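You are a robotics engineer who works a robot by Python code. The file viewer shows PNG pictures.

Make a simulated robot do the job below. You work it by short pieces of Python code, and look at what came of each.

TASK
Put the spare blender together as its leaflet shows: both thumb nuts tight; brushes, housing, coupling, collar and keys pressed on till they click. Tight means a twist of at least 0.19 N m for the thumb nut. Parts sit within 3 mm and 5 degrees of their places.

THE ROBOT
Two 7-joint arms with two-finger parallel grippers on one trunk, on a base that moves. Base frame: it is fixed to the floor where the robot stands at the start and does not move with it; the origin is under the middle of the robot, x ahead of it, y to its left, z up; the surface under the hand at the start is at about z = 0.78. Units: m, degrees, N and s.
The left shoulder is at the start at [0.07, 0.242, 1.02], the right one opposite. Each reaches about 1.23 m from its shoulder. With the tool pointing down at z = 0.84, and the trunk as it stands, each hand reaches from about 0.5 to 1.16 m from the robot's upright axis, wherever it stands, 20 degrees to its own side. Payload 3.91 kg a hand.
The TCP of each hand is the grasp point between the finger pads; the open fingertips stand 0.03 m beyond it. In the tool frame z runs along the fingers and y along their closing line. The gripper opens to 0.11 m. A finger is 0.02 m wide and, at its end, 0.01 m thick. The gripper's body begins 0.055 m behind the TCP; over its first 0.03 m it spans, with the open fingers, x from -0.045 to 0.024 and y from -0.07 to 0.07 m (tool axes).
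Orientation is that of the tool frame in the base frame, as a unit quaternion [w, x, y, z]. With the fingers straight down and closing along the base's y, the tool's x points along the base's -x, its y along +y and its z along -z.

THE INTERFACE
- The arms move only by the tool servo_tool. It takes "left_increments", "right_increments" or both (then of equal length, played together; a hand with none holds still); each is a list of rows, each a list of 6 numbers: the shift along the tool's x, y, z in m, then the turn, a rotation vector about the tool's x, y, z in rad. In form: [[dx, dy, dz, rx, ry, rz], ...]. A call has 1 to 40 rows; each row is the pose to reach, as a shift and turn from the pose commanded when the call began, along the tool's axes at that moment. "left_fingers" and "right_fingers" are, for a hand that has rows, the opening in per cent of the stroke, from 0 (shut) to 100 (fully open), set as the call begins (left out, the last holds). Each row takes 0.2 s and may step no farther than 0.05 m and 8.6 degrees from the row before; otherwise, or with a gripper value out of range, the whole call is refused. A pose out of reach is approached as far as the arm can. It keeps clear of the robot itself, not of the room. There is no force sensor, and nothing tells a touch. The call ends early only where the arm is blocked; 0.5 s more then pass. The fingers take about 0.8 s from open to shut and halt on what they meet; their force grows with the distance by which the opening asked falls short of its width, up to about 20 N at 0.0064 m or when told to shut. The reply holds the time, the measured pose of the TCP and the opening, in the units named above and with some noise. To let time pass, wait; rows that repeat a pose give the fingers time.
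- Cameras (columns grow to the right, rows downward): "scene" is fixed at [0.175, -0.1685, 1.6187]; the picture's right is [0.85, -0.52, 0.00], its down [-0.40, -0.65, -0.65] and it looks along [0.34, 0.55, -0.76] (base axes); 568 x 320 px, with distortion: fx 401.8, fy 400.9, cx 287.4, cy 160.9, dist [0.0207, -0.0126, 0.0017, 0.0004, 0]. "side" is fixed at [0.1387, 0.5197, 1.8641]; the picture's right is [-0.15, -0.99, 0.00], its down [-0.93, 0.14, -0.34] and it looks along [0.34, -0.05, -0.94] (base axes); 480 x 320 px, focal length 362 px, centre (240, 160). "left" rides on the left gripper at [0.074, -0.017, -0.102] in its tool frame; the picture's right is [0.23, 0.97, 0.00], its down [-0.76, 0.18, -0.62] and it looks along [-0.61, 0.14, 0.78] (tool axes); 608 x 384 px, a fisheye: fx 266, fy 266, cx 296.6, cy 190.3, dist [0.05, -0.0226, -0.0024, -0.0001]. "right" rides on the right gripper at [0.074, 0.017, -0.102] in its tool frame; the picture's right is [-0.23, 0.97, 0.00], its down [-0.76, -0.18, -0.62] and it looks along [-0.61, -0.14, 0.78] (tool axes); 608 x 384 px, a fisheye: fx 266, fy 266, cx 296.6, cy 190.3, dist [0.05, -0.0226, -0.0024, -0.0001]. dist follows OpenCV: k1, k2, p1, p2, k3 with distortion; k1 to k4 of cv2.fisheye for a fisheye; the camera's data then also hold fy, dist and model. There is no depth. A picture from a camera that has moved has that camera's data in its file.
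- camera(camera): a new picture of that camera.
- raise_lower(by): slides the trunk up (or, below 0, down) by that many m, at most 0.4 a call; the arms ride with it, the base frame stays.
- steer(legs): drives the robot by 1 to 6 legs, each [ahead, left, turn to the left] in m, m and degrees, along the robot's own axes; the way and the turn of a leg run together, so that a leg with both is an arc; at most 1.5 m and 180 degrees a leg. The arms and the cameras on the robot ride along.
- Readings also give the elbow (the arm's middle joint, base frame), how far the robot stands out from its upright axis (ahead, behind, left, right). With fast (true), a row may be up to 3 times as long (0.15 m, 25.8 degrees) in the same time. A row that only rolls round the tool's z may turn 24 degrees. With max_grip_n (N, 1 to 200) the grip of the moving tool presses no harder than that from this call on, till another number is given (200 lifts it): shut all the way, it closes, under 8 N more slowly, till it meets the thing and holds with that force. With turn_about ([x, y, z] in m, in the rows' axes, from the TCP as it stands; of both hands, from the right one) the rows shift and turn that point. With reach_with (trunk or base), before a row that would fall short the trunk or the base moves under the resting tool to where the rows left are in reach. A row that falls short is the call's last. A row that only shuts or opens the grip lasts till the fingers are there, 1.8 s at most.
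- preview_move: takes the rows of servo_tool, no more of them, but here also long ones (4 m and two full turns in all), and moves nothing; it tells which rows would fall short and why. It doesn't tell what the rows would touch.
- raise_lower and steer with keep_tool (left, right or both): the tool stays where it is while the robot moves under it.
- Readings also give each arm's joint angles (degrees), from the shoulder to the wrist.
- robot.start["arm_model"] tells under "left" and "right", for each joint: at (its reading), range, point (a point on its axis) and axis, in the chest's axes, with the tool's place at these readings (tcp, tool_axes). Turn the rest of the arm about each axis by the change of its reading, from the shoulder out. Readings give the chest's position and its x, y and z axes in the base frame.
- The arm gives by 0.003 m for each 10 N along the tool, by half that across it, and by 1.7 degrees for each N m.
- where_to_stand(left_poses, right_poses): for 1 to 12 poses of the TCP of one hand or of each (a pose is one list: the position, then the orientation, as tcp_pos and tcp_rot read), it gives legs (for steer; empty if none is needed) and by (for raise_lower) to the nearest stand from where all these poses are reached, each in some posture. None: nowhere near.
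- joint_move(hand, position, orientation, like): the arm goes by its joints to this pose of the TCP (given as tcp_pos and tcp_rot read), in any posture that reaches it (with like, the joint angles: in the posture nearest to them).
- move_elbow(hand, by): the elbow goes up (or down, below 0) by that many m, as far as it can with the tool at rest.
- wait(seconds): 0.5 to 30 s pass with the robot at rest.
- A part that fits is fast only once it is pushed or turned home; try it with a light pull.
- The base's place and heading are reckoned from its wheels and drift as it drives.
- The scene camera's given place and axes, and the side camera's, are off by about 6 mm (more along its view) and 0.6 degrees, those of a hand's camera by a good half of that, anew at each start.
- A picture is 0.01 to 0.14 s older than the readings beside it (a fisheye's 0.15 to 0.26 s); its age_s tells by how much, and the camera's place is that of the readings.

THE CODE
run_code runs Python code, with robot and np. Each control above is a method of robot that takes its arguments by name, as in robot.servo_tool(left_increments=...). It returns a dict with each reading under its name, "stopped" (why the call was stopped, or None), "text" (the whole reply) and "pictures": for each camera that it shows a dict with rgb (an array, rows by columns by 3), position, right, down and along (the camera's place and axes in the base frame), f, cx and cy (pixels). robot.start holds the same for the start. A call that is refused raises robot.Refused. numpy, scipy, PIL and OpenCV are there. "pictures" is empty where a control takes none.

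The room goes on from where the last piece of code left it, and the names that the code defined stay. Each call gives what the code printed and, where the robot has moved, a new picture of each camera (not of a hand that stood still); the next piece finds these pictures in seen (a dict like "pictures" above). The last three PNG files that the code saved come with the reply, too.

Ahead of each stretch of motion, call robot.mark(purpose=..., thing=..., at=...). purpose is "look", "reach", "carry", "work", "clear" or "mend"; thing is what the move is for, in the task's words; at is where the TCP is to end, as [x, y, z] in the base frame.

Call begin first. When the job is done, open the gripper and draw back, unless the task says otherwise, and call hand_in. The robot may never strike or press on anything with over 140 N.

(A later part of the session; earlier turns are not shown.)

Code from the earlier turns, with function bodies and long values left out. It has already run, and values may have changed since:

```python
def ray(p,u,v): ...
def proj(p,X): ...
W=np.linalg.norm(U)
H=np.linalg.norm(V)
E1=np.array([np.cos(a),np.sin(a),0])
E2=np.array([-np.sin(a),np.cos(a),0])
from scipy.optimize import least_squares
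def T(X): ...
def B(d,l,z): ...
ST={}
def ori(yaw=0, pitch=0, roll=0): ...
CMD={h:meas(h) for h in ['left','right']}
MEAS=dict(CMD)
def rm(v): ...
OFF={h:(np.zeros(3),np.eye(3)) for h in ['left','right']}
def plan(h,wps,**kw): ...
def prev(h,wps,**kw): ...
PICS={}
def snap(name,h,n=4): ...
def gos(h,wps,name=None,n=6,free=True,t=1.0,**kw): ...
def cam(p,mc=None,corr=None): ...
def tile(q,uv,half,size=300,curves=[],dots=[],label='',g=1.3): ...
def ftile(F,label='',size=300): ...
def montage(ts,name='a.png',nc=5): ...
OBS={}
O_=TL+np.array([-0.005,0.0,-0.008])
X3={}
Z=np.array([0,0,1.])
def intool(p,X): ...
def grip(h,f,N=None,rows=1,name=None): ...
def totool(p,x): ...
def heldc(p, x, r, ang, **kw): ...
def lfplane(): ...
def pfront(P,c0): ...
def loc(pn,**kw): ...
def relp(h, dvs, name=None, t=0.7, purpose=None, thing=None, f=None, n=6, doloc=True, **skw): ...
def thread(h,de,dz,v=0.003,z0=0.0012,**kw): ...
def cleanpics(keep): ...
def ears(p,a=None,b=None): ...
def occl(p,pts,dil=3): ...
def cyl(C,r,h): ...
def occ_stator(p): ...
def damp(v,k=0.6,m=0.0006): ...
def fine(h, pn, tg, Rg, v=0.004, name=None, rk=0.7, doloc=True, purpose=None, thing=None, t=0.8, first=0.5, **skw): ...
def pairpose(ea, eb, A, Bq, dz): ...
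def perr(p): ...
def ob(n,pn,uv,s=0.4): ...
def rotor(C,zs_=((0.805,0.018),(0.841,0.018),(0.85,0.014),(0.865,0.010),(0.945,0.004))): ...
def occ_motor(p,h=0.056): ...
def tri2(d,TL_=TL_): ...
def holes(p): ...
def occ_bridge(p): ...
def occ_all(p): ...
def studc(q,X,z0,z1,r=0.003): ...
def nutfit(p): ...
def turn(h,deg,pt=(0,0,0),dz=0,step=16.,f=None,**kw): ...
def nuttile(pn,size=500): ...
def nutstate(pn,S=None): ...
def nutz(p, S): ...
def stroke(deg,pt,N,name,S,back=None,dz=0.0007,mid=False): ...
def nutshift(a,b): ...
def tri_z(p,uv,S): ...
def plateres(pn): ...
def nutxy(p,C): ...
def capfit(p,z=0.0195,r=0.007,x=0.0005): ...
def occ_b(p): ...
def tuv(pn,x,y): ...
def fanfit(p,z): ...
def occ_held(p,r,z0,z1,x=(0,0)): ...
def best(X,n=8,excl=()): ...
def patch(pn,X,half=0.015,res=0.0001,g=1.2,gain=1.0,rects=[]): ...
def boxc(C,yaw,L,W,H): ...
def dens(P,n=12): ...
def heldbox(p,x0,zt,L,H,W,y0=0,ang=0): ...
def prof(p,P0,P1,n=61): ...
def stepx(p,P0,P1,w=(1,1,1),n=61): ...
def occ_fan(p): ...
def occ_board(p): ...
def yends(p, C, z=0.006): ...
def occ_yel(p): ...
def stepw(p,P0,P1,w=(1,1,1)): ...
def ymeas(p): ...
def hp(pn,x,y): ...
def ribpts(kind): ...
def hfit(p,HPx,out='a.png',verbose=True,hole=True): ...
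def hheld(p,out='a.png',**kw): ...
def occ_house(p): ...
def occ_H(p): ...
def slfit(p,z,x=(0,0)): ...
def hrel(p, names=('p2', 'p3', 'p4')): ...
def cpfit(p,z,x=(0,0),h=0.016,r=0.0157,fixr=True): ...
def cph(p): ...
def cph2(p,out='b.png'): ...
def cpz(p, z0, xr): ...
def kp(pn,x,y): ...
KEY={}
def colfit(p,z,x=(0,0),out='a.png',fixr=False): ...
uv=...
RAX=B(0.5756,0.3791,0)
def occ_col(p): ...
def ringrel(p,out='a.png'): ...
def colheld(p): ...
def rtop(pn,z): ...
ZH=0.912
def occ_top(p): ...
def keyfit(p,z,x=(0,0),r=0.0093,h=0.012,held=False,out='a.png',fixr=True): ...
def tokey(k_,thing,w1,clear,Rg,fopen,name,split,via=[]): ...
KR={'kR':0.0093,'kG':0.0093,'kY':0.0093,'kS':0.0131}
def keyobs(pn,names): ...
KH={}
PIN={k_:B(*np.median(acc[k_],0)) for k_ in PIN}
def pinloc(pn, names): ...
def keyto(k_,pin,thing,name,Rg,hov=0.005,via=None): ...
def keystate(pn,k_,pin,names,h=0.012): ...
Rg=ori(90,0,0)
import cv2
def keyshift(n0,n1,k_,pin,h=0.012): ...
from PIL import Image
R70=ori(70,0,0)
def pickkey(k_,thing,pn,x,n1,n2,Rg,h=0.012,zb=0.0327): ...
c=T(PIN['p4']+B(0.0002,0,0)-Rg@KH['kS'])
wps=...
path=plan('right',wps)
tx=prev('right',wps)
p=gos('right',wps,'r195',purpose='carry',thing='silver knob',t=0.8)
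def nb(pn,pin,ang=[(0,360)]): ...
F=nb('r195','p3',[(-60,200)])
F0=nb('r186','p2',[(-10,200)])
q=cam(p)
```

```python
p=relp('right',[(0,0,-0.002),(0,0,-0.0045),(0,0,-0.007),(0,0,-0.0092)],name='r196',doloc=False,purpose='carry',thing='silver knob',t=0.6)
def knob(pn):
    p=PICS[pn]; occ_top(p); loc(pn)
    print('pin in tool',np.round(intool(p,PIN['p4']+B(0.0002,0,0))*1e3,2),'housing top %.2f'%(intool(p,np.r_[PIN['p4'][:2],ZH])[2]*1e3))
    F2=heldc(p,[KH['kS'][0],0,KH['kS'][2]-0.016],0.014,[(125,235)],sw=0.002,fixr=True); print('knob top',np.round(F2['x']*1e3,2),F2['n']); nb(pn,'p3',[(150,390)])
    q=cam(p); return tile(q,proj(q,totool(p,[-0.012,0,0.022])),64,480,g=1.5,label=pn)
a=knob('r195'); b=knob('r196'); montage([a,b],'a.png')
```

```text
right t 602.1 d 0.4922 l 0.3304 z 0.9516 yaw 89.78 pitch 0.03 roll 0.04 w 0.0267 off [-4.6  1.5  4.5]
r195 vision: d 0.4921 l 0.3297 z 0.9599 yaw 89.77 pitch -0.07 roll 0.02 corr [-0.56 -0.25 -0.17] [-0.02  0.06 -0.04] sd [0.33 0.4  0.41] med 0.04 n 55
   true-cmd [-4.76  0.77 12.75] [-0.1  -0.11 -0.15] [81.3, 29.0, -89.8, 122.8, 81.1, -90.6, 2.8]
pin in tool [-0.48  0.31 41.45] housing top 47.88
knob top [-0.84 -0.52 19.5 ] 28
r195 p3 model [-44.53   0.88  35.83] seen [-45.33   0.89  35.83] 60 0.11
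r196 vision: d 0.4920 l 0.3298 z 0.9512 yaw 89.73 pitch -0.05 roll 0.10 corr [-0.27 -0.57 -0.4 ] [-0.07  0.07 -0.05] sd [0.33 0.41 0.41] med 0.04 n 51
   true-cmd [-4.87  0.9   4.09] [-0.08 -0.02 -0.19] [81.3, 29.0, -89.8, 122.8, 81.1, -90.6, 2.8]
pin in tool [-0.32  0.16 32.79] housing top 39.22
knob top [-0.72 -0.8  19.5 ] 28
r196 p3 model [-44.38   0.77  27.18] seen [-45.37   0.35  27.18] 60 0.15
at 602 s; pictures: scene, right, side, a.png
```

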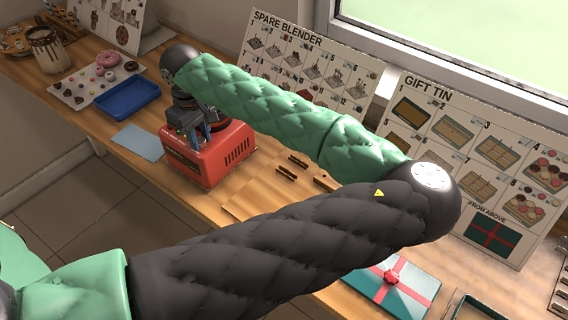

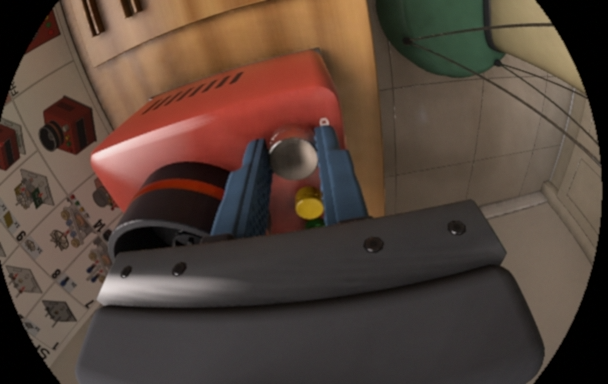

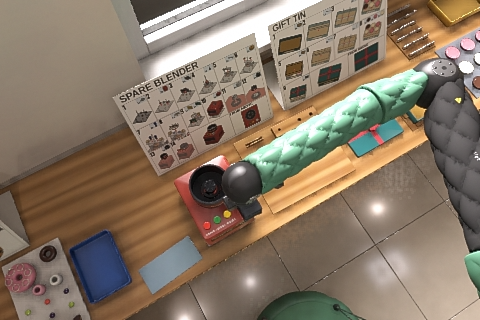

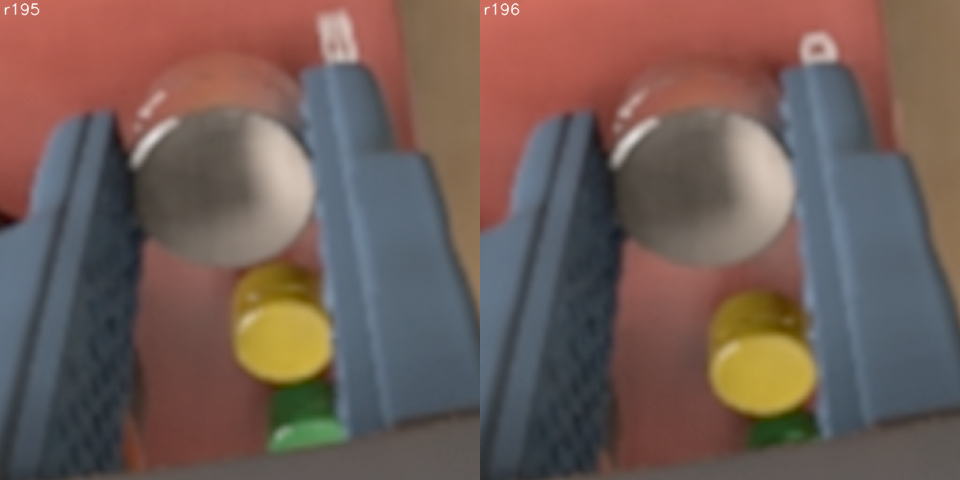

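```python
p=relp('right',[(0,0,-0.002),(0,0,-0.0045),(0,0,-0.007),(0,0,-0.0094)],name='r197',doloc=False,purpose='work',thing='silver knob',t=0.7)
a=knob('r197'); montage([b,a],'a.png')
```

```text
right t 603.9 d 0.4924 l 0.3293 z 0.9469 yaw 89.76 pitch -0.00 roll 0.15 w 0.0270 off [-4.4  0.4  9.1]
r197 vision: d 0.4917 l 0.3294 z 0.9469 yaw 89.76 pitch 0.01 roll 0.17 corr [-0.7   0.07  0.08] [0.01 0.03 0.01] sd [0.34 0.41 0.41] med 0.06 n 47
   true-cmd [-5.11  0.5   9.2 ] [-0.03  0.05 -0.16] [80.9, 29.0, -89.9, 122.5, 80.8, -90.4, 2.5]
pin in tool [-0.7  -0.11 28.5 ] housing top 34.93
knob top [-1.31 -0.65 19.5 ] 28
r197 p3 model [-44.77   0.48  22.94] seen [-4.514e+01  4.000e-02  2.294e+01] 60 0.07
at 604 s; pictures: scene, right, side, a.png
```

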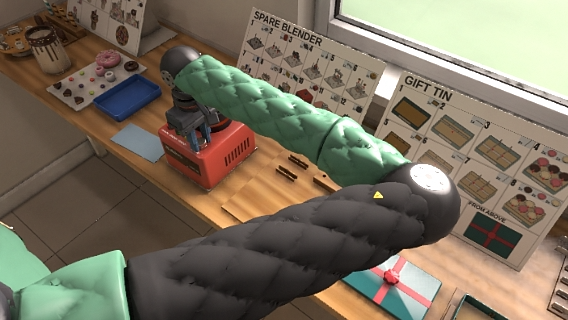

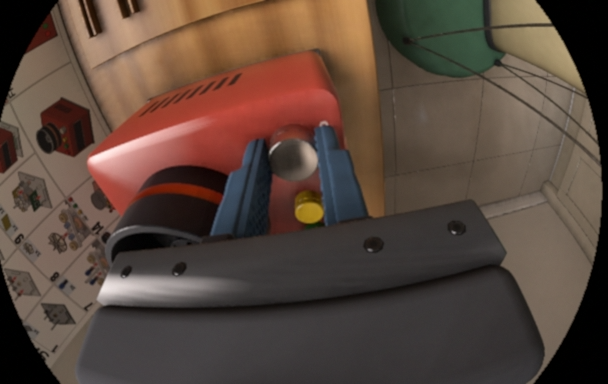

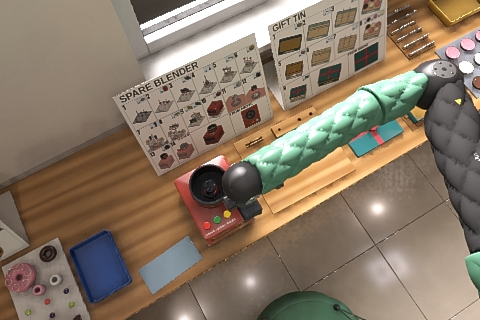

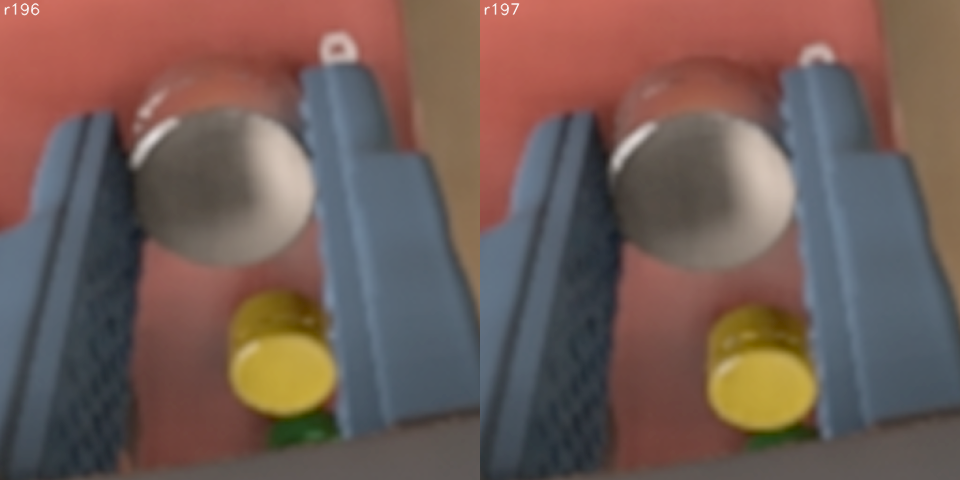

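```python
p=relp('right',[(0,0,-0.001),(0,0,-0.001)],name='r198',doloc=False,purpose='work',thing='silver knob',t=0.5)
a=knob('r198'); t_,R_=cam(p)['tool2']; ex=T(t_-CMD['right'][0])[2]-0.0040; print('excess',ex)
if 0.004<ex<0.008:
    relp('right',[(0,0,ex*0.55),(0,0,ex)],t=0.5)
    p=grip('right',0,1.6,name='r199'); b=knob('r199')
montage([a,b],'a.png')
```

```text
right t 605.0 d 0.4913 l 0.3296 z 0.9451 yaw 89.79 pitch 0.12 roll 0.06 w 0.0266 off [-5.6  0.7  8.4]
r198 vision: d 0.4914 l 0.3293 z 0.9453 yaw 89.76 pitch 0.08 roll 0.04 corr [ 0.07 -0.32  0.18] [-0.04 -0.02 -0.03] sd [0.34 0.41 0.41] med 0.04 n 47
   true-cmd [-5.49  0.39  8.59] [ 0.05 -0.08 -0.16] [80.8, 29.0, -89.9, 122.5, 80.7, -90.3, 2.5]
pin in tool [-0.77 -0.43 26.89] housing top 33.32
knob top [-2.06 -0.77 19.5 ] 28
r198 p3 model [-44.84   0.15  21.38] seen [-44.68   0.22  21.38] 60 0.08
excess 0.004587406707200373
right t 606.1 d 0.4916 l 0.3295 z 0.9452 yaw 89.80 pitch 0.07 roll 0.03 w 0.0266 off [-5.2  0.6  3.9]
right t 607.1 w 0.0273 d 0.4917 l 0.3290 z 0.9457 yaw 89.79 pitch 0.39 roll -0.02
r199 vision: d 0.4917 l 0.3286 z 0.9450 yaw 89.81 pitch 0.26 roll 0.08 corr [-0.02 -0.38 -0.74] [-0.13  0.1   0.02] sd [0.35 0.41 0.42] med 0.09 n 47
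   true-cmd [-5.12 -0.29  3.65] [ 0.23 -0.04 -0.11] [80.7, 29.3, -89.9, 122.8, 80.4, -90.1, 2.6]
pin in tool [-1.37 -0.07 26.55] housing top 32.98
knob top [-2.27 -0.83 19.5 ] 28
r199 p3 model [-45.46   0.48  21.18] seen [-44.61   0.36  21.18] 60 0.05
at 607 s; pictures: scene, side, a.png
```

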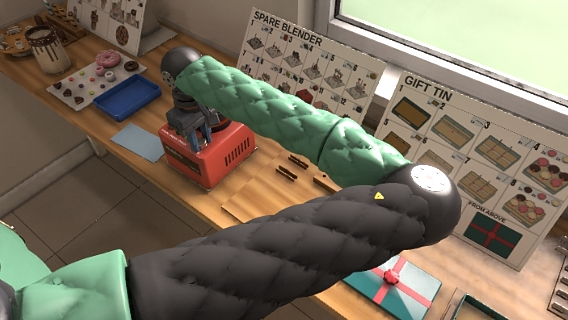

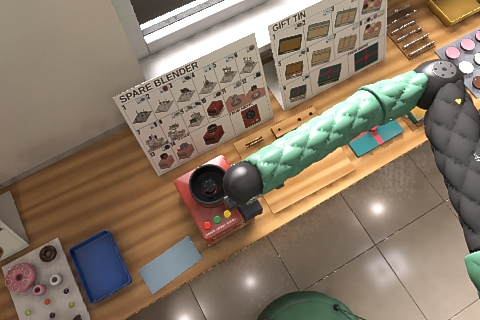

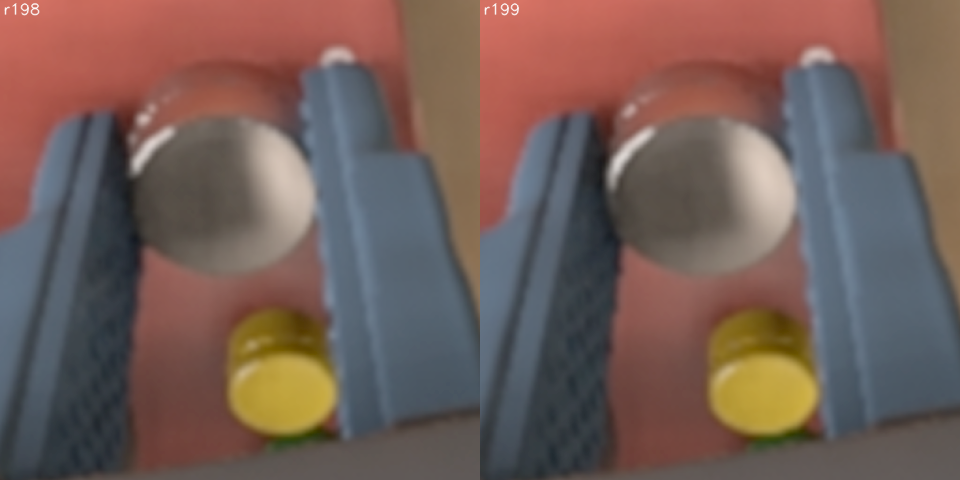

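```python
p=relp('right',[(0,0,z) for z in (0.0008,0.002,0.0032,0.0045)],name='r200',doloc=False,purpose='work',thing='silver knob',t=0.5)
a=knob('r200'); keyshift('r199','r200','kS','p4',h=0.016); montage([b,a],'a.png')
```

```text
right t 608.8 d 0.4916 l 0.3288 z 0.9477 yaw 89.74 pitch 0.33 roll -0.13 w 0.0270 off [-5.3 -0.1  1.8]
r200 vision: d 0.4917 l 0.3288 z 0.9480 yaw 89.76 pitch 0.29 roll -0.17 corr [ 0.11 -0.01  0.31] [-0.04 -0.04  0.02] sd [0.33 0.41 0.41] med 0.04 n 51
   true-cmd [-5.17 -0.08  2.16] [ 0.26 -0.29 -0.16] [80.9, 29.2, -89.7, 123.0, 80.6, -90.4, 2.7]
pin in tool [-1.130e+00  1.000e-02  2.955e+01] housing top 35.98
knob top [-2.02 -1.   19.5 ] 28
r200 p3 model [-45.23   0.56  24.2 ] seen [-46.74  -0.39  24.2 ] 60 0.11
expected px shift if it stayed [ 0.03 -3.36]
seen [1.e-05 0.e+00 1.e-01]
at 609 s; pictures: scene, side, a.png
```

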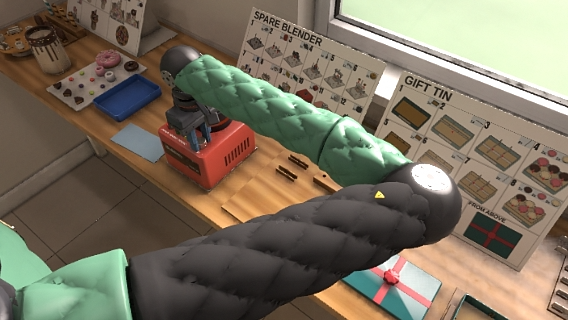

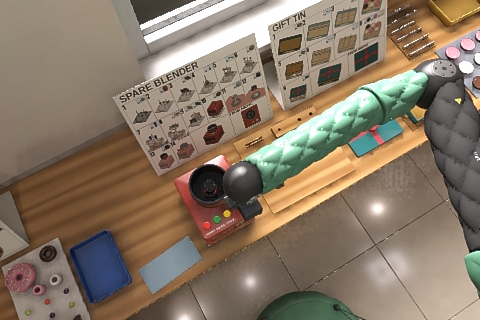

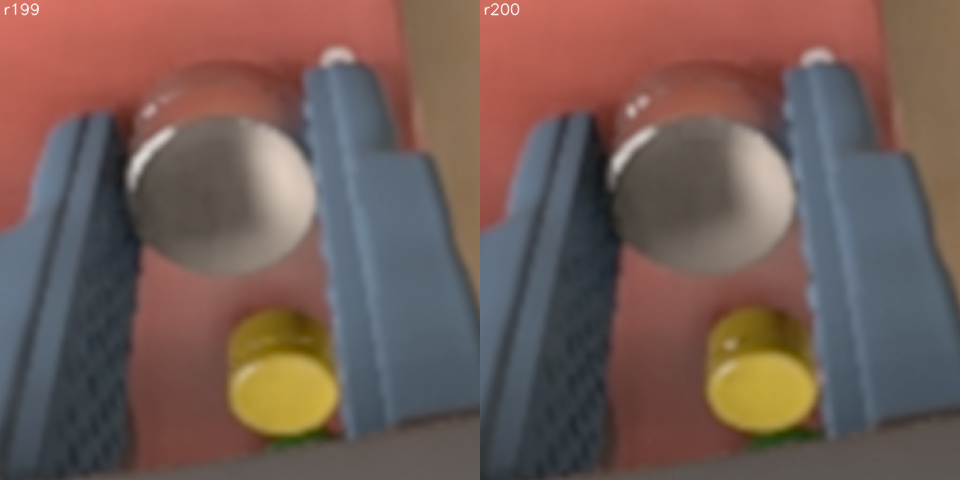

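```python
def shift(n0,n1,c,hw,hh,rng=5):
    g0=np.asarray(PICS[n0]['rgb'],np.float32).mean(2); g1=np.asarray(PICS[n1]['rgb'],np.float32).mean(2)
    yy,xx=np.mgrid[-hh:hh+1,-hw:hw+1].astype(np.float32)
    def pat(g,u):
        a=cv2.remap(g,xx+np.float32(u[0]),yy+np.float32(u[1]),cv2.INTER_CUBIC); a=a-a.mean(); return a/np.linalg.norm(a)
    A=pat(g0,c); b=max(((pat(g1,(c[0]+dx,c[1]+dy))*A).sum(),dx,dy) for dx in np.arange(-rng,rng+.1,0.5) for dy in np.arange(-rng,rng+.1,0.5))
    b=max(((pat(g1,(c[0]+dx,c[1]+dy))*A).sum(),dx,dy) for dx in b[1]+np.arange(-.5,.51,0.05) for dy in b[2]+np.arange(-.5,.51,0.05))
    return np.round(b,2)
P=dict(cradle=(112,18,28,14),vents=(196,92,30,14),hcorner=(315,62,14,14),hback=(100,165,14,16),collar=(185,185,25,14),yellow=(308,208,12,14),knob=(293,163,16,18),leaflet=(68,128,22,22),floor=(410,42,14,14))
for n0,n1 in (('r196','r197'),('r197','r198'),('r198','r199'),('r199','r200')):
    print(n0,n1,{k:tuple(float(x) for x in shift(n0,n1,v[:2],*v[2:])[1:]) for k,v in P.items()})
Image.fromarray(np.vstack([np.asarray(PICS[n]['rgb'])[:260,40:460] for n in ('r199','r200')]).astype(np.uint8)).resize((1050,1300),Image.BICUBIC).save('a.png')
```

```text
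r196 r197 {'cradle': (-3.0, 0.75), 'vents': (-2.05, 1.8), 'hcorner': (-0.4, 0.6), 'hback': (-3.15, 3.25), 'collar': (-2.55, 4.55), 'yellow': (-0.45, 4.15), 'knob': (0.1, 1.45), 'leaflet': (-2.55, 2.15), 'floor': (-0.25, -0.15)}
r197 r198 {'cradle': (-0.7, 0.05), 'vents': (-0.25, 0.25), 'hcorner': (-0.0, 0.1), 'hback': (-0.6, 0.75), 'collar': (-1.0, 1.1), 'yellow': (0.15, 1.1), 'knob': (0.05, 1.05), 'leaflet': (-0.55, 0.45), 'floor': (0.05, 0.05)}
r198 r199 {'cradle': (0.05, 0.15), 'vents': (-0.2, 0.4), 'hcorner': (-0.0, 0.35), 'hback': (-0.0, 0.5), 'collar': (0.2, 0.35), 'yellow': (0.15, 0.1), 'knob': (0.1, 0.15), 'leaflet': (-0.05, 0.3), 'floor': (-0.05, 0.15)}
r199 r200 {'cradle': (2.0, -1.1), 'vents': (1.8, -1.5), 'hcorner': (1.05, -1.05), 'hback': (2.05, -2.2), 'collar': (-0.0, -1.5), 'yellow': (-0.4, -0.7), 'knob': (0.4, -0.4), 'leaflet': (2.1, -1.95), 'floor': (1.0, -1.15)}
at 609 s; pictures: a.png
```

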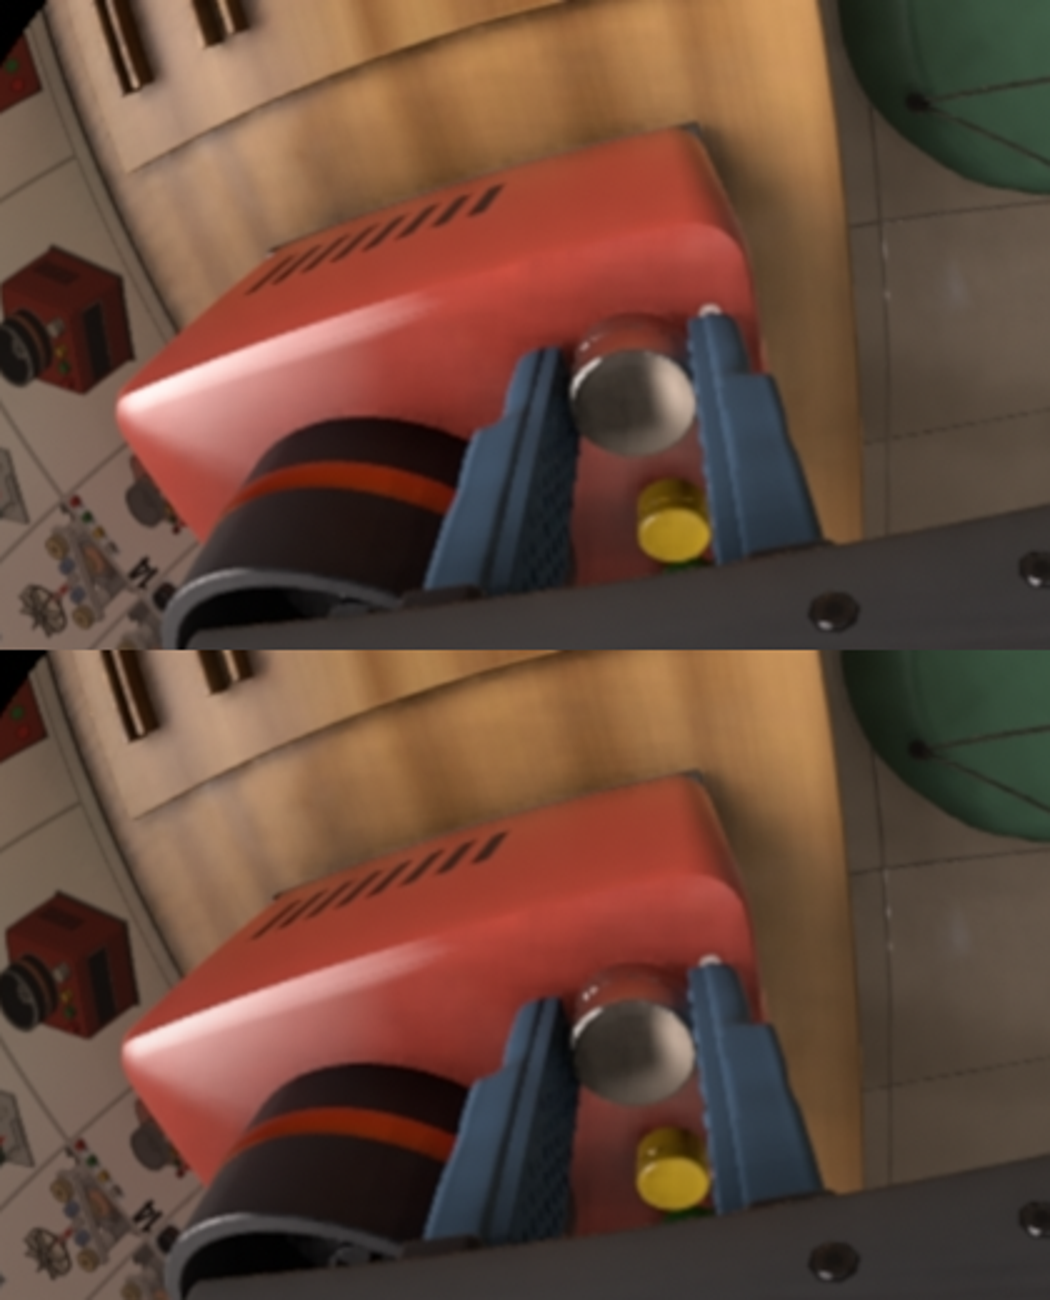

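```python
robot.mark(purpose='clear',thing='silver knob',at=[round(float(x),4) for x in MEAS['right'][0]])
p=grip('right',31,200,name='r201'); b=knob('r201')
print({k:tuple(float(x) for x in shift('r200','r201',v[:2],*v[2:])[1:]) for k,v in P.items()})
montage([a,b],'a.png')
```

```text
right t 610.3 w 0.0345 d 0.4932 l 0.3287 z 0.9491 yaw 89.80 pitch 0.30 roll -0.15
r201 vision: d 0.4920 l 0.3287 z 0.9487 yaw 89.81 pitch 0.28 roll -0.03 corr [-1.23 -0.   -0.42] [-0.02  0.12  0.01] sd [0.33 0.41 0.41] med 0.07 n 51
   true-cmd [-4.87 -0.21  2.89] [ 0.25 -0.15 -0.11] [81.0, 29.2, -89.7, 122.9, 80.7, -90.5, 2.7]
pin in tool [-1.26  0.23 30.29] housing top 36.72
knob top [-0.9  -0.86 19.5 ] 28
r201 p3 model [-45.35   0.77  24.94] seen [-46.18  -0.54  24.94] 60 0.1
{'cradle': (0.05, 0.25), 'vents': (0.05, -0.25), 'hcorner': (-0.5, 0.2), 'hback': (0.3, -0.85), 'collar': (0.65, -1.5), 'yellow': (-0.6, -1.25), 'knob': (-0.4, -1.85), 'leaflet': (0.05, -0.0), 'floor': (-0.3, 0.2)}
at 610 s; pictures: scene, right, side, a.png
```

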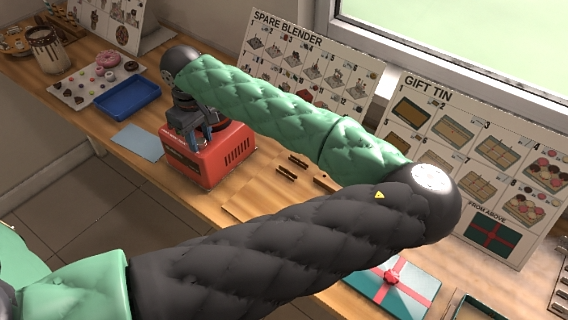

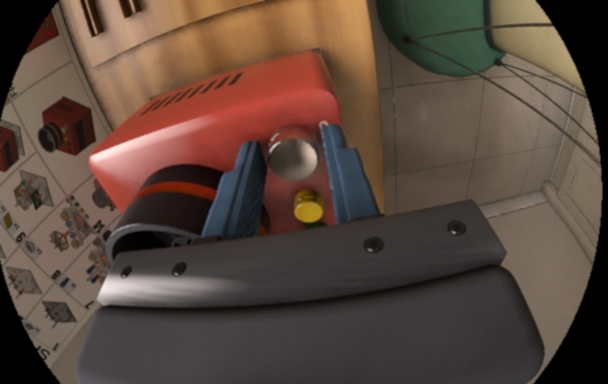

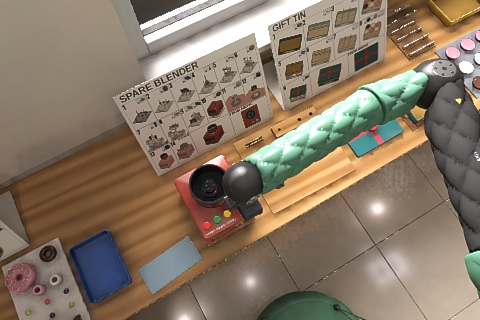

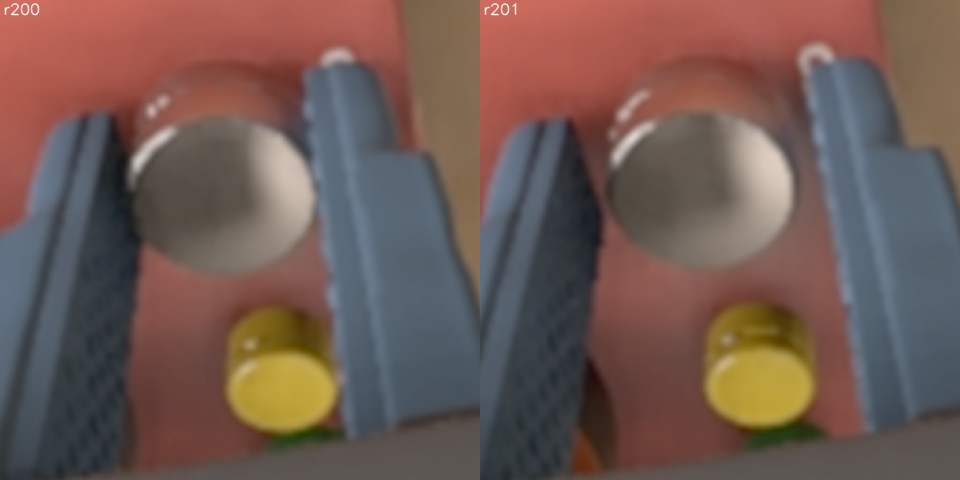

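```python
p=PICS['r198']; g=np.asarray(p['rgb'],np.float32)
Image.fromarray(np.clip(255*(g/255)**0.7,0,255).astype(np.uint8)).resize((1520,960),Image.BICUBIC).save('a.png')
```

```text
at 610 s; pictures: a.png
```

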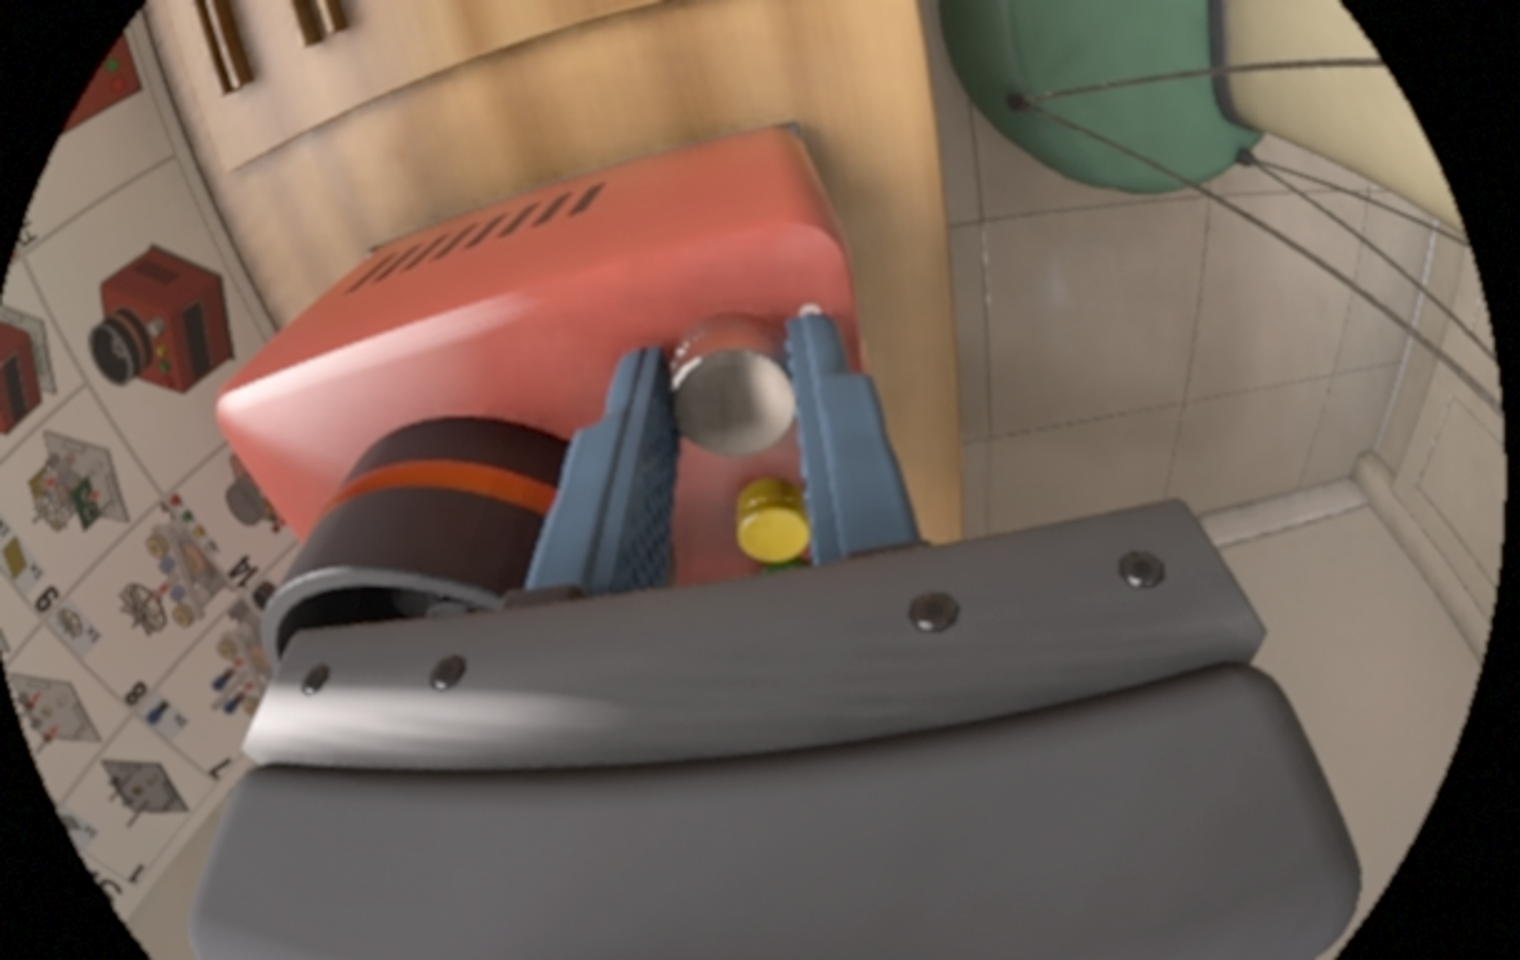

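```python
from scipy import ndimage as ndi
O_,U_,V_=lfplane(); nL=np.cross(U_,V_)
def polypts(poly,step=1):
    m=np.zeros((384,608),np.uint8); cv2.fillPoly(m,[np.round(np.array(poly)/2.5).astype(np.int32)],1); v,u=np.nonzero(m); k=(u%step==0)&(v%step==0); return np.c_[u[k],v[k]].astype(float)
q0=cam(PICS['r198']); o_=np.array(q0['position'])
def onplane(uv,P0,n):
    D=np.array([ray(q0,*u) for u in uv]); return o_+D*(((P0-o_)@n)/(D@n))[:,None]
def oncyl(uv,r):
    D=np.array([ray(q0,*u) for u in uv]); a=(D[:,:2]**2).sum(1); e=o_[:2]-RAX[:2]; b=D[:,:2]@e; c=e@e-r*r; s=(-b-np.sqrt(np.maximum(b*b-a*c,0)))/a; return o_+D*s[:,None]
W=[];H=[]
for poly,P0,n in [([(185,15),(900,15),(930,300),(945,510),(925,480),(880,250),(815,100),(560,150),(350,225),(290,300)],Z*0.783,Z),
                  ([(20,270),(125,70),(250,330),(200,400),(270,550),(230,740),(140,860),(15,600)],O_,nL),
                  ([(975,190),(1060,200),(1200,230),(1380,380),(1350,480),(1200,480),(980,510)],Z*0,Z)]:
    uv=polypts(poly); W.append((uv,onplane(uv,P0,n)))
uv=polypts([(335,290),(390,240),(600,172),(620,195),(590,225),(360,305)]); H.append((uv,onplane(uv,B(0.5,0.2995,0),E2)))
uv=polypts([(345,480),(400,415),(470,405),(555,430),(545,470),(515,575),(400,560),(310,560)]); H.append((uv,oncyl(uv,0.0534)))
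uv=polypts([(728,510),(800,500),(803,570),(735,570)]); H.append((uv,onplane(uv,Z*0.924,Z)))
uv=polypts([(795,295),(830,295),(830,310),(795,312)]); H.append((uv,onplane(uv,Z*0.912,Z)))
uv=polypts([(210,400),(260,355),(275,380),(240,410),(270,480),(250,480)]); H.append((uv,onplane(uv,Z*0.908,Z)))
def hpz(pn):
    g=np.log(np.asarray(PICS[pn]['rgb'],np.float32).mean(2)+8); return ndi.gaussian_filter(g,0.8)-ndi.gaussian_filter(g,5)
def align(pn,S,x0=None,pr=None):
    uv=np.vstack([s[0] for s in S]); X=np.vstack([s[1] for s in S]); a=hpz('r198')[uv[:,1].astype(int),uv[:,0].astype(int)]; G=ndi.spline_filter(hpz(pn))
    c0=PICS['r198']['corr']
    def rs(x):
        q=cam(PICS['r198'],None,c0+np.r_[x[:3]*1e-3,np.radians(x[3:])]); u=proj(q,X)
        return ndi.map_coordinates(G,[u[:,1],u[:,0]],order=3,prefilter=False,mode='nearest')-a
    s=least_squares(rs,np.zeros(6) if x0 is None else x0,loss='soft_l1',f_scale=0.01,diff_step=None,x_scale=[1,1,1,.2,.2,.2]); return s.x
for pn in ['r196','r197','r199','r200','r201']:
    w=align(pn,W); h=align(pn,H,w); f=lambda x:np.r_[np.round(T(x[:3]),2),np.round(T(x[3:]),2)]
    print(pn,'hand vs room',f(w),' hand vs housing',f(h),' housing moved',f(w-h))
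```

```text
Traceback (most recent call last):
  File "code244", line 2, in <module>
    O_,U_,V_=lfplane(); nL=np.cross(U_,V_)
             ~~~~~~~^^
  File "code41", line 27, in lfplane
    O=TL+np.array([-0.005,0,-0.008])-0.03*U-0.03*V; O=O-n*((O-c)@n); print('plane rms',np.std(d),len(X),T(n),T(U_)); return O,U_,V_
                                            ~~~~^~
TypeError: unsupported operand type(s) for *: 'float' and 'dict'
at 610 s; pictures: none, as the robot has not moved
```

```python
XL=np.array([X3[n] for n in X3 if n.startswith('LF') and n in OBS and len(OBS[n])>=3])
for k in range(3):
    vt=np.linalg.svd(XL-XL.mean(0))[2]; nL=vt[2]; dd=(XL-XL.mean(0))@nL; XL=XL[np.abs(dd)<2.5*np.std(dd)]
O_=XL.mean(0)
def polypts(poly,step=1):
    m=np.zeros((384,608),np.uint8); cv2.fillPoly(m,[np.round(np.array(poly)/2.5).astype(np.int32)],1); v,u=np.nonzero(m); k=(u%step==0)&(v%step==0); return np.c_[u[k],v[k]].astype(float)
q0=cam(PICS['r198']); o_=np.array(q0['position'])
def onplane(uv,P0,n):
    D=np.array([ray(q0,*u) for u in uv]); return o_+D*(((P0-o_)@n)/(D@n))[:,None]
def oncyl(uv,r):
    D=np.array([ray(q0,*u) for u in uv]); a=(D[:,:2]**2).sum(1); e=o_[:2]-RAX[:2]; b=D[:,:2]@e; c=e@e-r*r; s=(-b-np.sqrt(np.maximum(b*b-a*c,0)))/a; return o_+D*s[:,None]
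SW_=[];SH_=[]
for poly,P0_,n_ in [([(185,15),(900,15),(930,300),(945,510),(925,480),(880,250),(815,100),(560,150),(350,225),(290,300)],Z*0.783,Z),
                  ([(20,270),(125,70),(250,330),(200,400),(270,550),(230,740),(140,860),(15,600)],O_,nL),
                  ([(975,190),(1060,200),(1200,230),(1380,380),(1350,480),(1200,480),(980,510)],Z*0,Z)]:
    uv=polypts(poly); SW_.append((uv,onplane(uv,P0_,n_)))
uv=polypts([(335,290),(390,240),(600,172),(620,195),(590,225),(360,305)]); SH_.append((uv,onplane(uv,B(0.5,0.2995,0),E2)))
uv=polypts([(345,480),(400,415),(470,405),(555,430),(545,470),(515,575),(400,560),(310,560)]); SH_.append((uv,oncyl(uv,0.0534)))
uv=polypts([(728,510),(800,500),(803,570),(735,570)]); SH_.append((uv,onplane(uv,Z*0.924,Z)))
uv=polypts([(795,295),(830,295),(830,310),(795,312)]); SH_.append((uv,onplane(uv,Z*0.912,Z)))
uv=polypts([(210,400),(260,355),(275,380),(240,410),(270,480),(250,480)]); SH_.append((uv,onplane(uv,Z*0.908,Z)))
for s_ in SH_: print(np.round(np.percentile([T(x) for x in s_[1]],[10,90],axis=0),3).tolist())
def hpz(pn):
    g=np.log(np.asarray(PICS[pn]['rgb'],np.float32).mean(2)+8); return ndi.gaussian_filter(g,0.8)-ndi.gaussian_filter(g,5)
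def align(pn,S,x0=None,pr=None):
    uv=np.vstack([s[0] for s in S]); X=np.vstack([s[1] for s in S]); a=hpz('r198')[uv[:,1].astype(int),uv[:,0].astype(int)]; G=ndi.spline_filter(hpz(pn).astype(float))
    c0=PICS['r198']['corr']
    def rs(x):
        q=cam(PICS['r198'],None,c0+np.r_[x[:3]*1e-3,np.radians(x[3:])]); u=proj(q,X)
        return ndi.map_coordinates(G,[u[:,1],u[:,0]],order=3,prefilter=False,mode='nearest')-a
    def jac(x):
        r0=rs(x); return np.stack([(rs(x+np.eye(6)[k]*0.01)-r0)/0.01 for k in range(6)],1)
    s=least_squares(rs,np.zeros(6) if x0 is None else x0,jac=jac,loss='soft_l1',f_scale=0.01,x_scale=[1,1,1,.2,.2,.2],max_nfev=30); return s.x
fm=lambda x:np.r_[np.round(T(x[:3]),2),np.round(T(x[3:]),2)].tolist()
for pn,z0 in [('r196',5),('r197',1),('r199',0),('r200',1.5),('r201',2)]:
    w_=align(pn,SW_,np.array([0,0,z0,0,0,0.])); h_=align(pn,SH_,w_)
    print(pn,'hand vs room',fm(w_),' hand vs housing',fm(h_),' housing moved',fm(w_-h_))
```

```text
[[0.534, 0.299, 0.806], [0.615, 0.3, 0.872]]
[[0.542, 0.326, 0.916], [0.58, 0.337, 0.959]]
[[0.486, 0.365, 0.924], [0.5, 0.385, 0.924]]
[[0.468, 0.317, 0.912], [0.474, 0.32, 0.912]]
[[0.622, 0.299, 0.908], [0.649, 0.327, 0.908]]
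r196 hand vs room [0.47, 0.07, 4.98, -0.1, -0.11, 0.04]  hand vs housing [0.28, 0.32, 4.79, -0.11, -0.19, -0.0]  housing moved [0.19, -0.25, 0.19, 0.01, 0.08, 0.05]
r197 hand vs room [0.03, -0.08, 1.02, -0.0, -0.01, 0.02]  hand vs housing [-0.03, -0.02, 1.1, -0.02, -0.0, 0.02]  housing moved [0.07, -0.06, -0.08, 0.02, -0.01, -0.0]
r199 hand vs room [0.55, -0.25, -0.15, -0.04, 0.11, 0.01]  hand vs housing [-0.01, 0.08, -0.1, -0.07, 0.07, -0.13]  housing moved [0.56, -0.32, -0.04, 0.03, 0.03, 0.15]
r200 hand vs room [0.33, -0.5, 2.44, 0.22, -0.25, 0.01]  hand vs housing [-0.52, -0.39, 0.58, 0.28, -0.82, 0.03]  housing moved [0.85, -0.12, 1.85, -0.06, 0.57, -0.02]
r201 hand vs room [0.02, -0.54, 3.09, 0.16, -0.19, 0.02]  hand vs housing [-1.19, 0.9, 1.09, -0.16, -1.05, -0.34]  housing moved [1.21, -1.44, 2.01, 0.32, 0.86, 0.36]
at 610 s; pictures: none, as the robot has not moved
```

```python
snap('s201','scene',12); snap('d201','side',12)
out=[]
for n in ('s191','s201'):
    g=np.asarray(PICS[n]['rgb'],np.float32)[90:200,145:270]; out.append(cv2.resize(np.clip(255*(g/255)**0.75,0,255),None,fx=6,fy=6,interpolation=cv2.INTER_CUBIC))
Image.fromarray(np.clip(np.hstack(out),0,255).astype(np.uint8)).save('a.png')
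g0=np.asarray(PICS['s191']['rgb'],np.float32)[90:200,145:270]; g1=np.asarray(PICS['s201']['rgb'],np.float32)[90:200,145:270]
Image.fromarray(np.clip(cv2.resize(128+4*(g1*np.median(g0/g1.clip(1),axis=(0,1))-g0),None,fx=6,fy=6,interpolation=cv2.INTER_CUBIC),0,255).astype(np.uint8)).save('b.png')
PS=dict(label=(180,163,14,9),vents=(237,157,11,9),frontcorner=(207,186,8,7),leftedge=(162,148,5,10),rearedge=(253,135,5,10),mat=(125,142,14,10),tray=(105,100,14,10))
print({k:shift('s191','s201',v[:2],*v[2:],rng=2).tolist() for k,v in PS.items()})
q=cam(PICS['s201']); X=B(0.47,0.31,0.85); print('px per mm z,d,l',[np.round(proj(q,X+e*1e-3)-proj(q,X),2) for e in (Z,E1,E2)])
```

```text
{'label': [0.96, 0.45, -0.2], 'vents': [0.94, 0.25, -0.15], 'frontcorner': [0.99, -0.05, 0.25], 'leftedge': [0.9, 0.3, -0.15], 'rearedge': [0.59, -0.1, 1.2], 'mat': [1.0, -0.0, -0.0], 'tray': [1.0, -0.0, -0.0]}
px per mm z,d,l [array([-0.06, -0.26]), array([ 0.29, -0.25]), array([-0.29, -0.19])]
at 610 s; pictures: a.png, b.png
```

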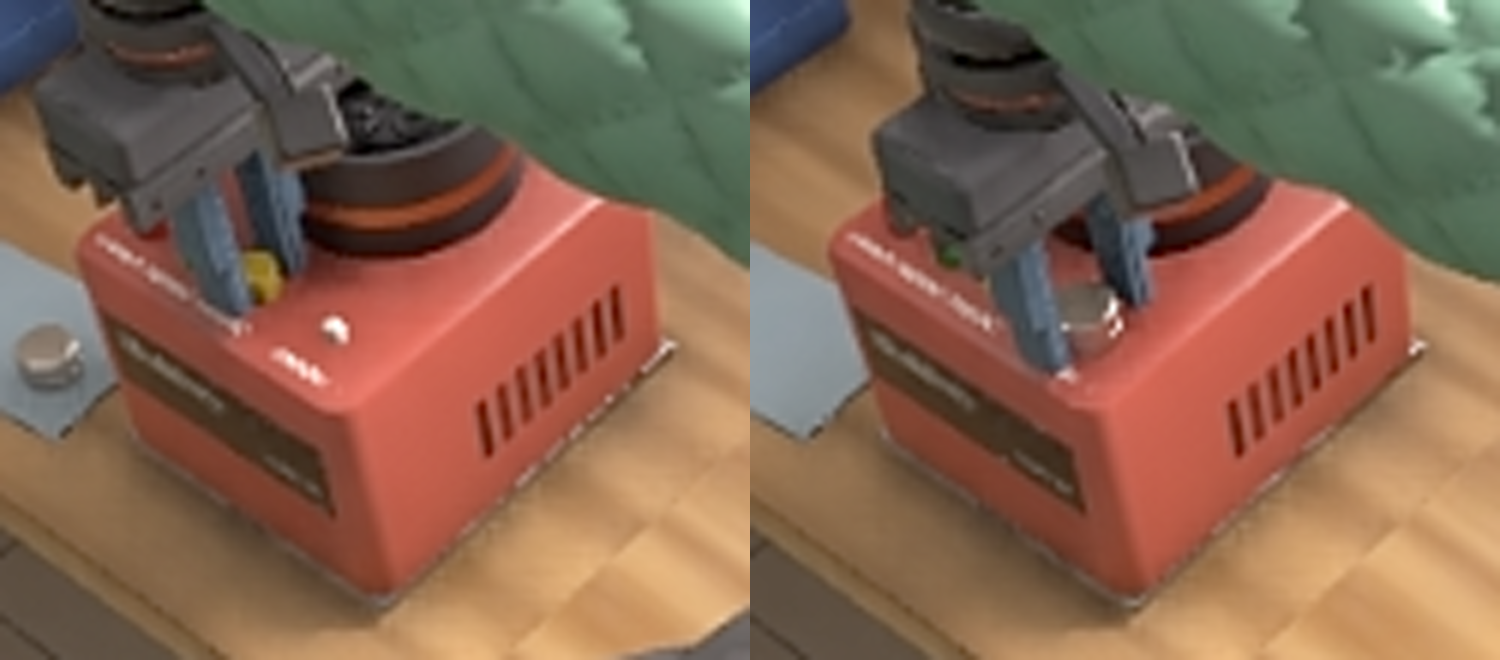

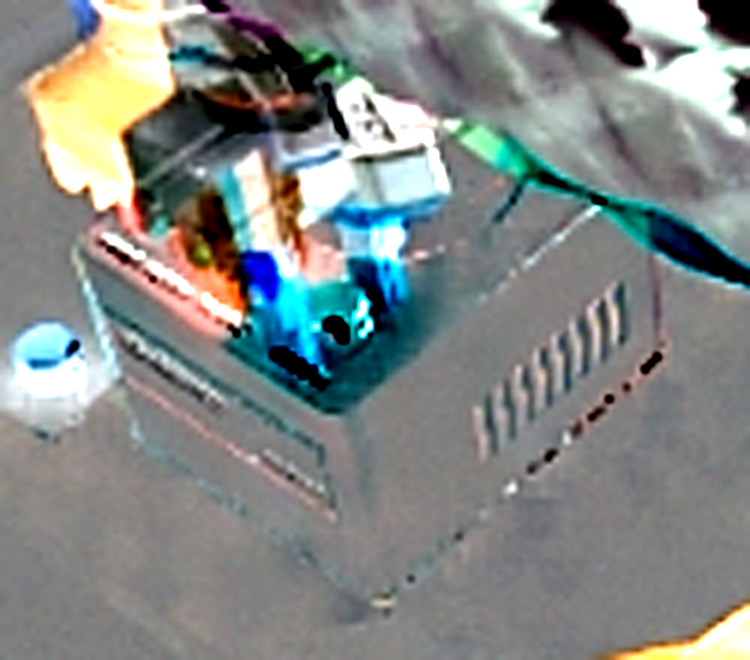

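```python
def hp2(pn,s1=0.7,s2=3,chan=None):
    g=np.asarray(PICS[pn]['rgb'],np.float64); g=np.log(g+8)
    return [ndi.gaussian_filter(g[...,c],s1)-ndi.gaussian_filter(g[...,c],s2) for c in range(3)]
def mk(pn,poly,P0,n,shape):
    m=np.zeros(shape,np.uint8); cv2.fillPoly(m,[np.round(np.array(poly)*16).astype(np.int32)],1,shift=4); v,u=np.nonzero(m); uv=np.c_[u,v].astype(float)
    q=cam(PICS[pn]); o=np.array(q['position']); D=np.array([ray(q,*x) for x in uv]); return uv,o+D*(((P0-o)@n)/(D@n))[:,None]
sc=lambda poly:[(145+(x+0.5)/6-0.5,90+(y+0.5)/6-0.5) for x,y in poly]
shp=(320,568)
SS=dict(label=mk('s191',sc([(112,318),(345,445),(345,530),(125,400)]),B(0.461,0.3,0),E1,shp),
        vents=mk('s191',sc([(460,395),(625,270),(640,340),(475,475)]),B(0.5,0.300,0),E2,shp),
        leftedge=mk('s191',sc([(68,255),(92,255),(108,310),(84,310)]),B(0.463,0.3,0),E1,shp),
        rearedge=mk('s191',sc([(640,275),(672,275),(675,320),(645,320)]),B(0.5,0.302,0),E2,shp),
        collar=mk('s191',sc([(440,240),(510,190),(525,205),(455,262)]),Z*0.912,Z,shp))
CH=B(0.5565,0.379,0.79)
def resS(x,keys,n0='s191',n1='s201',S=None,cache={}):
    S=S or SS
    if (n0,n1) not in cache: cache[(n0,n1)]=(hp2(n0),[ndi.spline_filter(g) for g in hp2(n1)])
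    A,G=cache[(n0,n1)]; q=cam(PICS[n0]); R_=rm(np.radians(B(*x[3:]))); r=[]
    for k in keys:
        uv,X=S[k]; u=uv+proj(q,(X-CH)@R_.T+CH+B(*x[:3])*1e-3)-proj(q,X)
        for c in range(3): r.append(ndi.map_coordinates(G[c],[u[:,1],u[:,0]],order=3,prefilter=False)-A[c][uv[:,1].astype(int),uv[:,0].astype(int)])
    return np.concatenate(r)
def gn(fn,x0,pr):
    def rs(x): return np.r_[fn(x)/0.01,x/np.array(pr)]
    def jac(x):
        r0=rs(x); return np.stack([(rs(x+np.eye(len(x))[k]*0.01)-r0)/0.01 for k in range(len(x))],1)
    s=least_squares(rs,x0,jac=jac,loss='soft_l1',max_nfev=30); return s.x,np.sqrt(np.diag(np.linalg.inv(s.jac.T@s.jac))),s.cost
for nm,pr in (('free',[3,3,3,1,1,1]),('planar',[3,3,1e-3,1e-3,1e-3,1])):
    x,sd_,c_=gn(lambda x:resS(x,list(SS)),np.zeros(6),pr); print(nm,np.round(x,2),np.round(sd_,2),round(c_,1))
out=[]
for n in ('d191','d201'):
    g=np.asarray(PICS[n]['rgb'],np.float32)[145:255,165:275]; out.append(cv2.resize(np.clip(255*(g/255)**0.75,0,255),None,fx=6,fy=6,interpolation=cv2.INTER_CUBIC))
Image.fromarray(np.clip(np.hstack(out),0,255).astype(np.uint8)).save('a.png')
Image.fromarray(np.vstack([np.asarray(PICS[n]['rgb'])[20:250,70:370] for n in ('r198','r201')]).astype(np.uint8)).resize((900,1380),Image.BICUBIC).save('b.png')
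```

```text
free [ 0.15 -0.87  0.25 -0.18  0.44 -0.26] [0.05 0.05 0.09 0.02 0.02 0.01] 7274.0
planar [ 0.87 -0.25  0.   -0.    0.13 -0.29] [0.03 0.01 0.   0.   0.01 0.01] 7580.0
at 610 s; pictures: a.png, b.png
```

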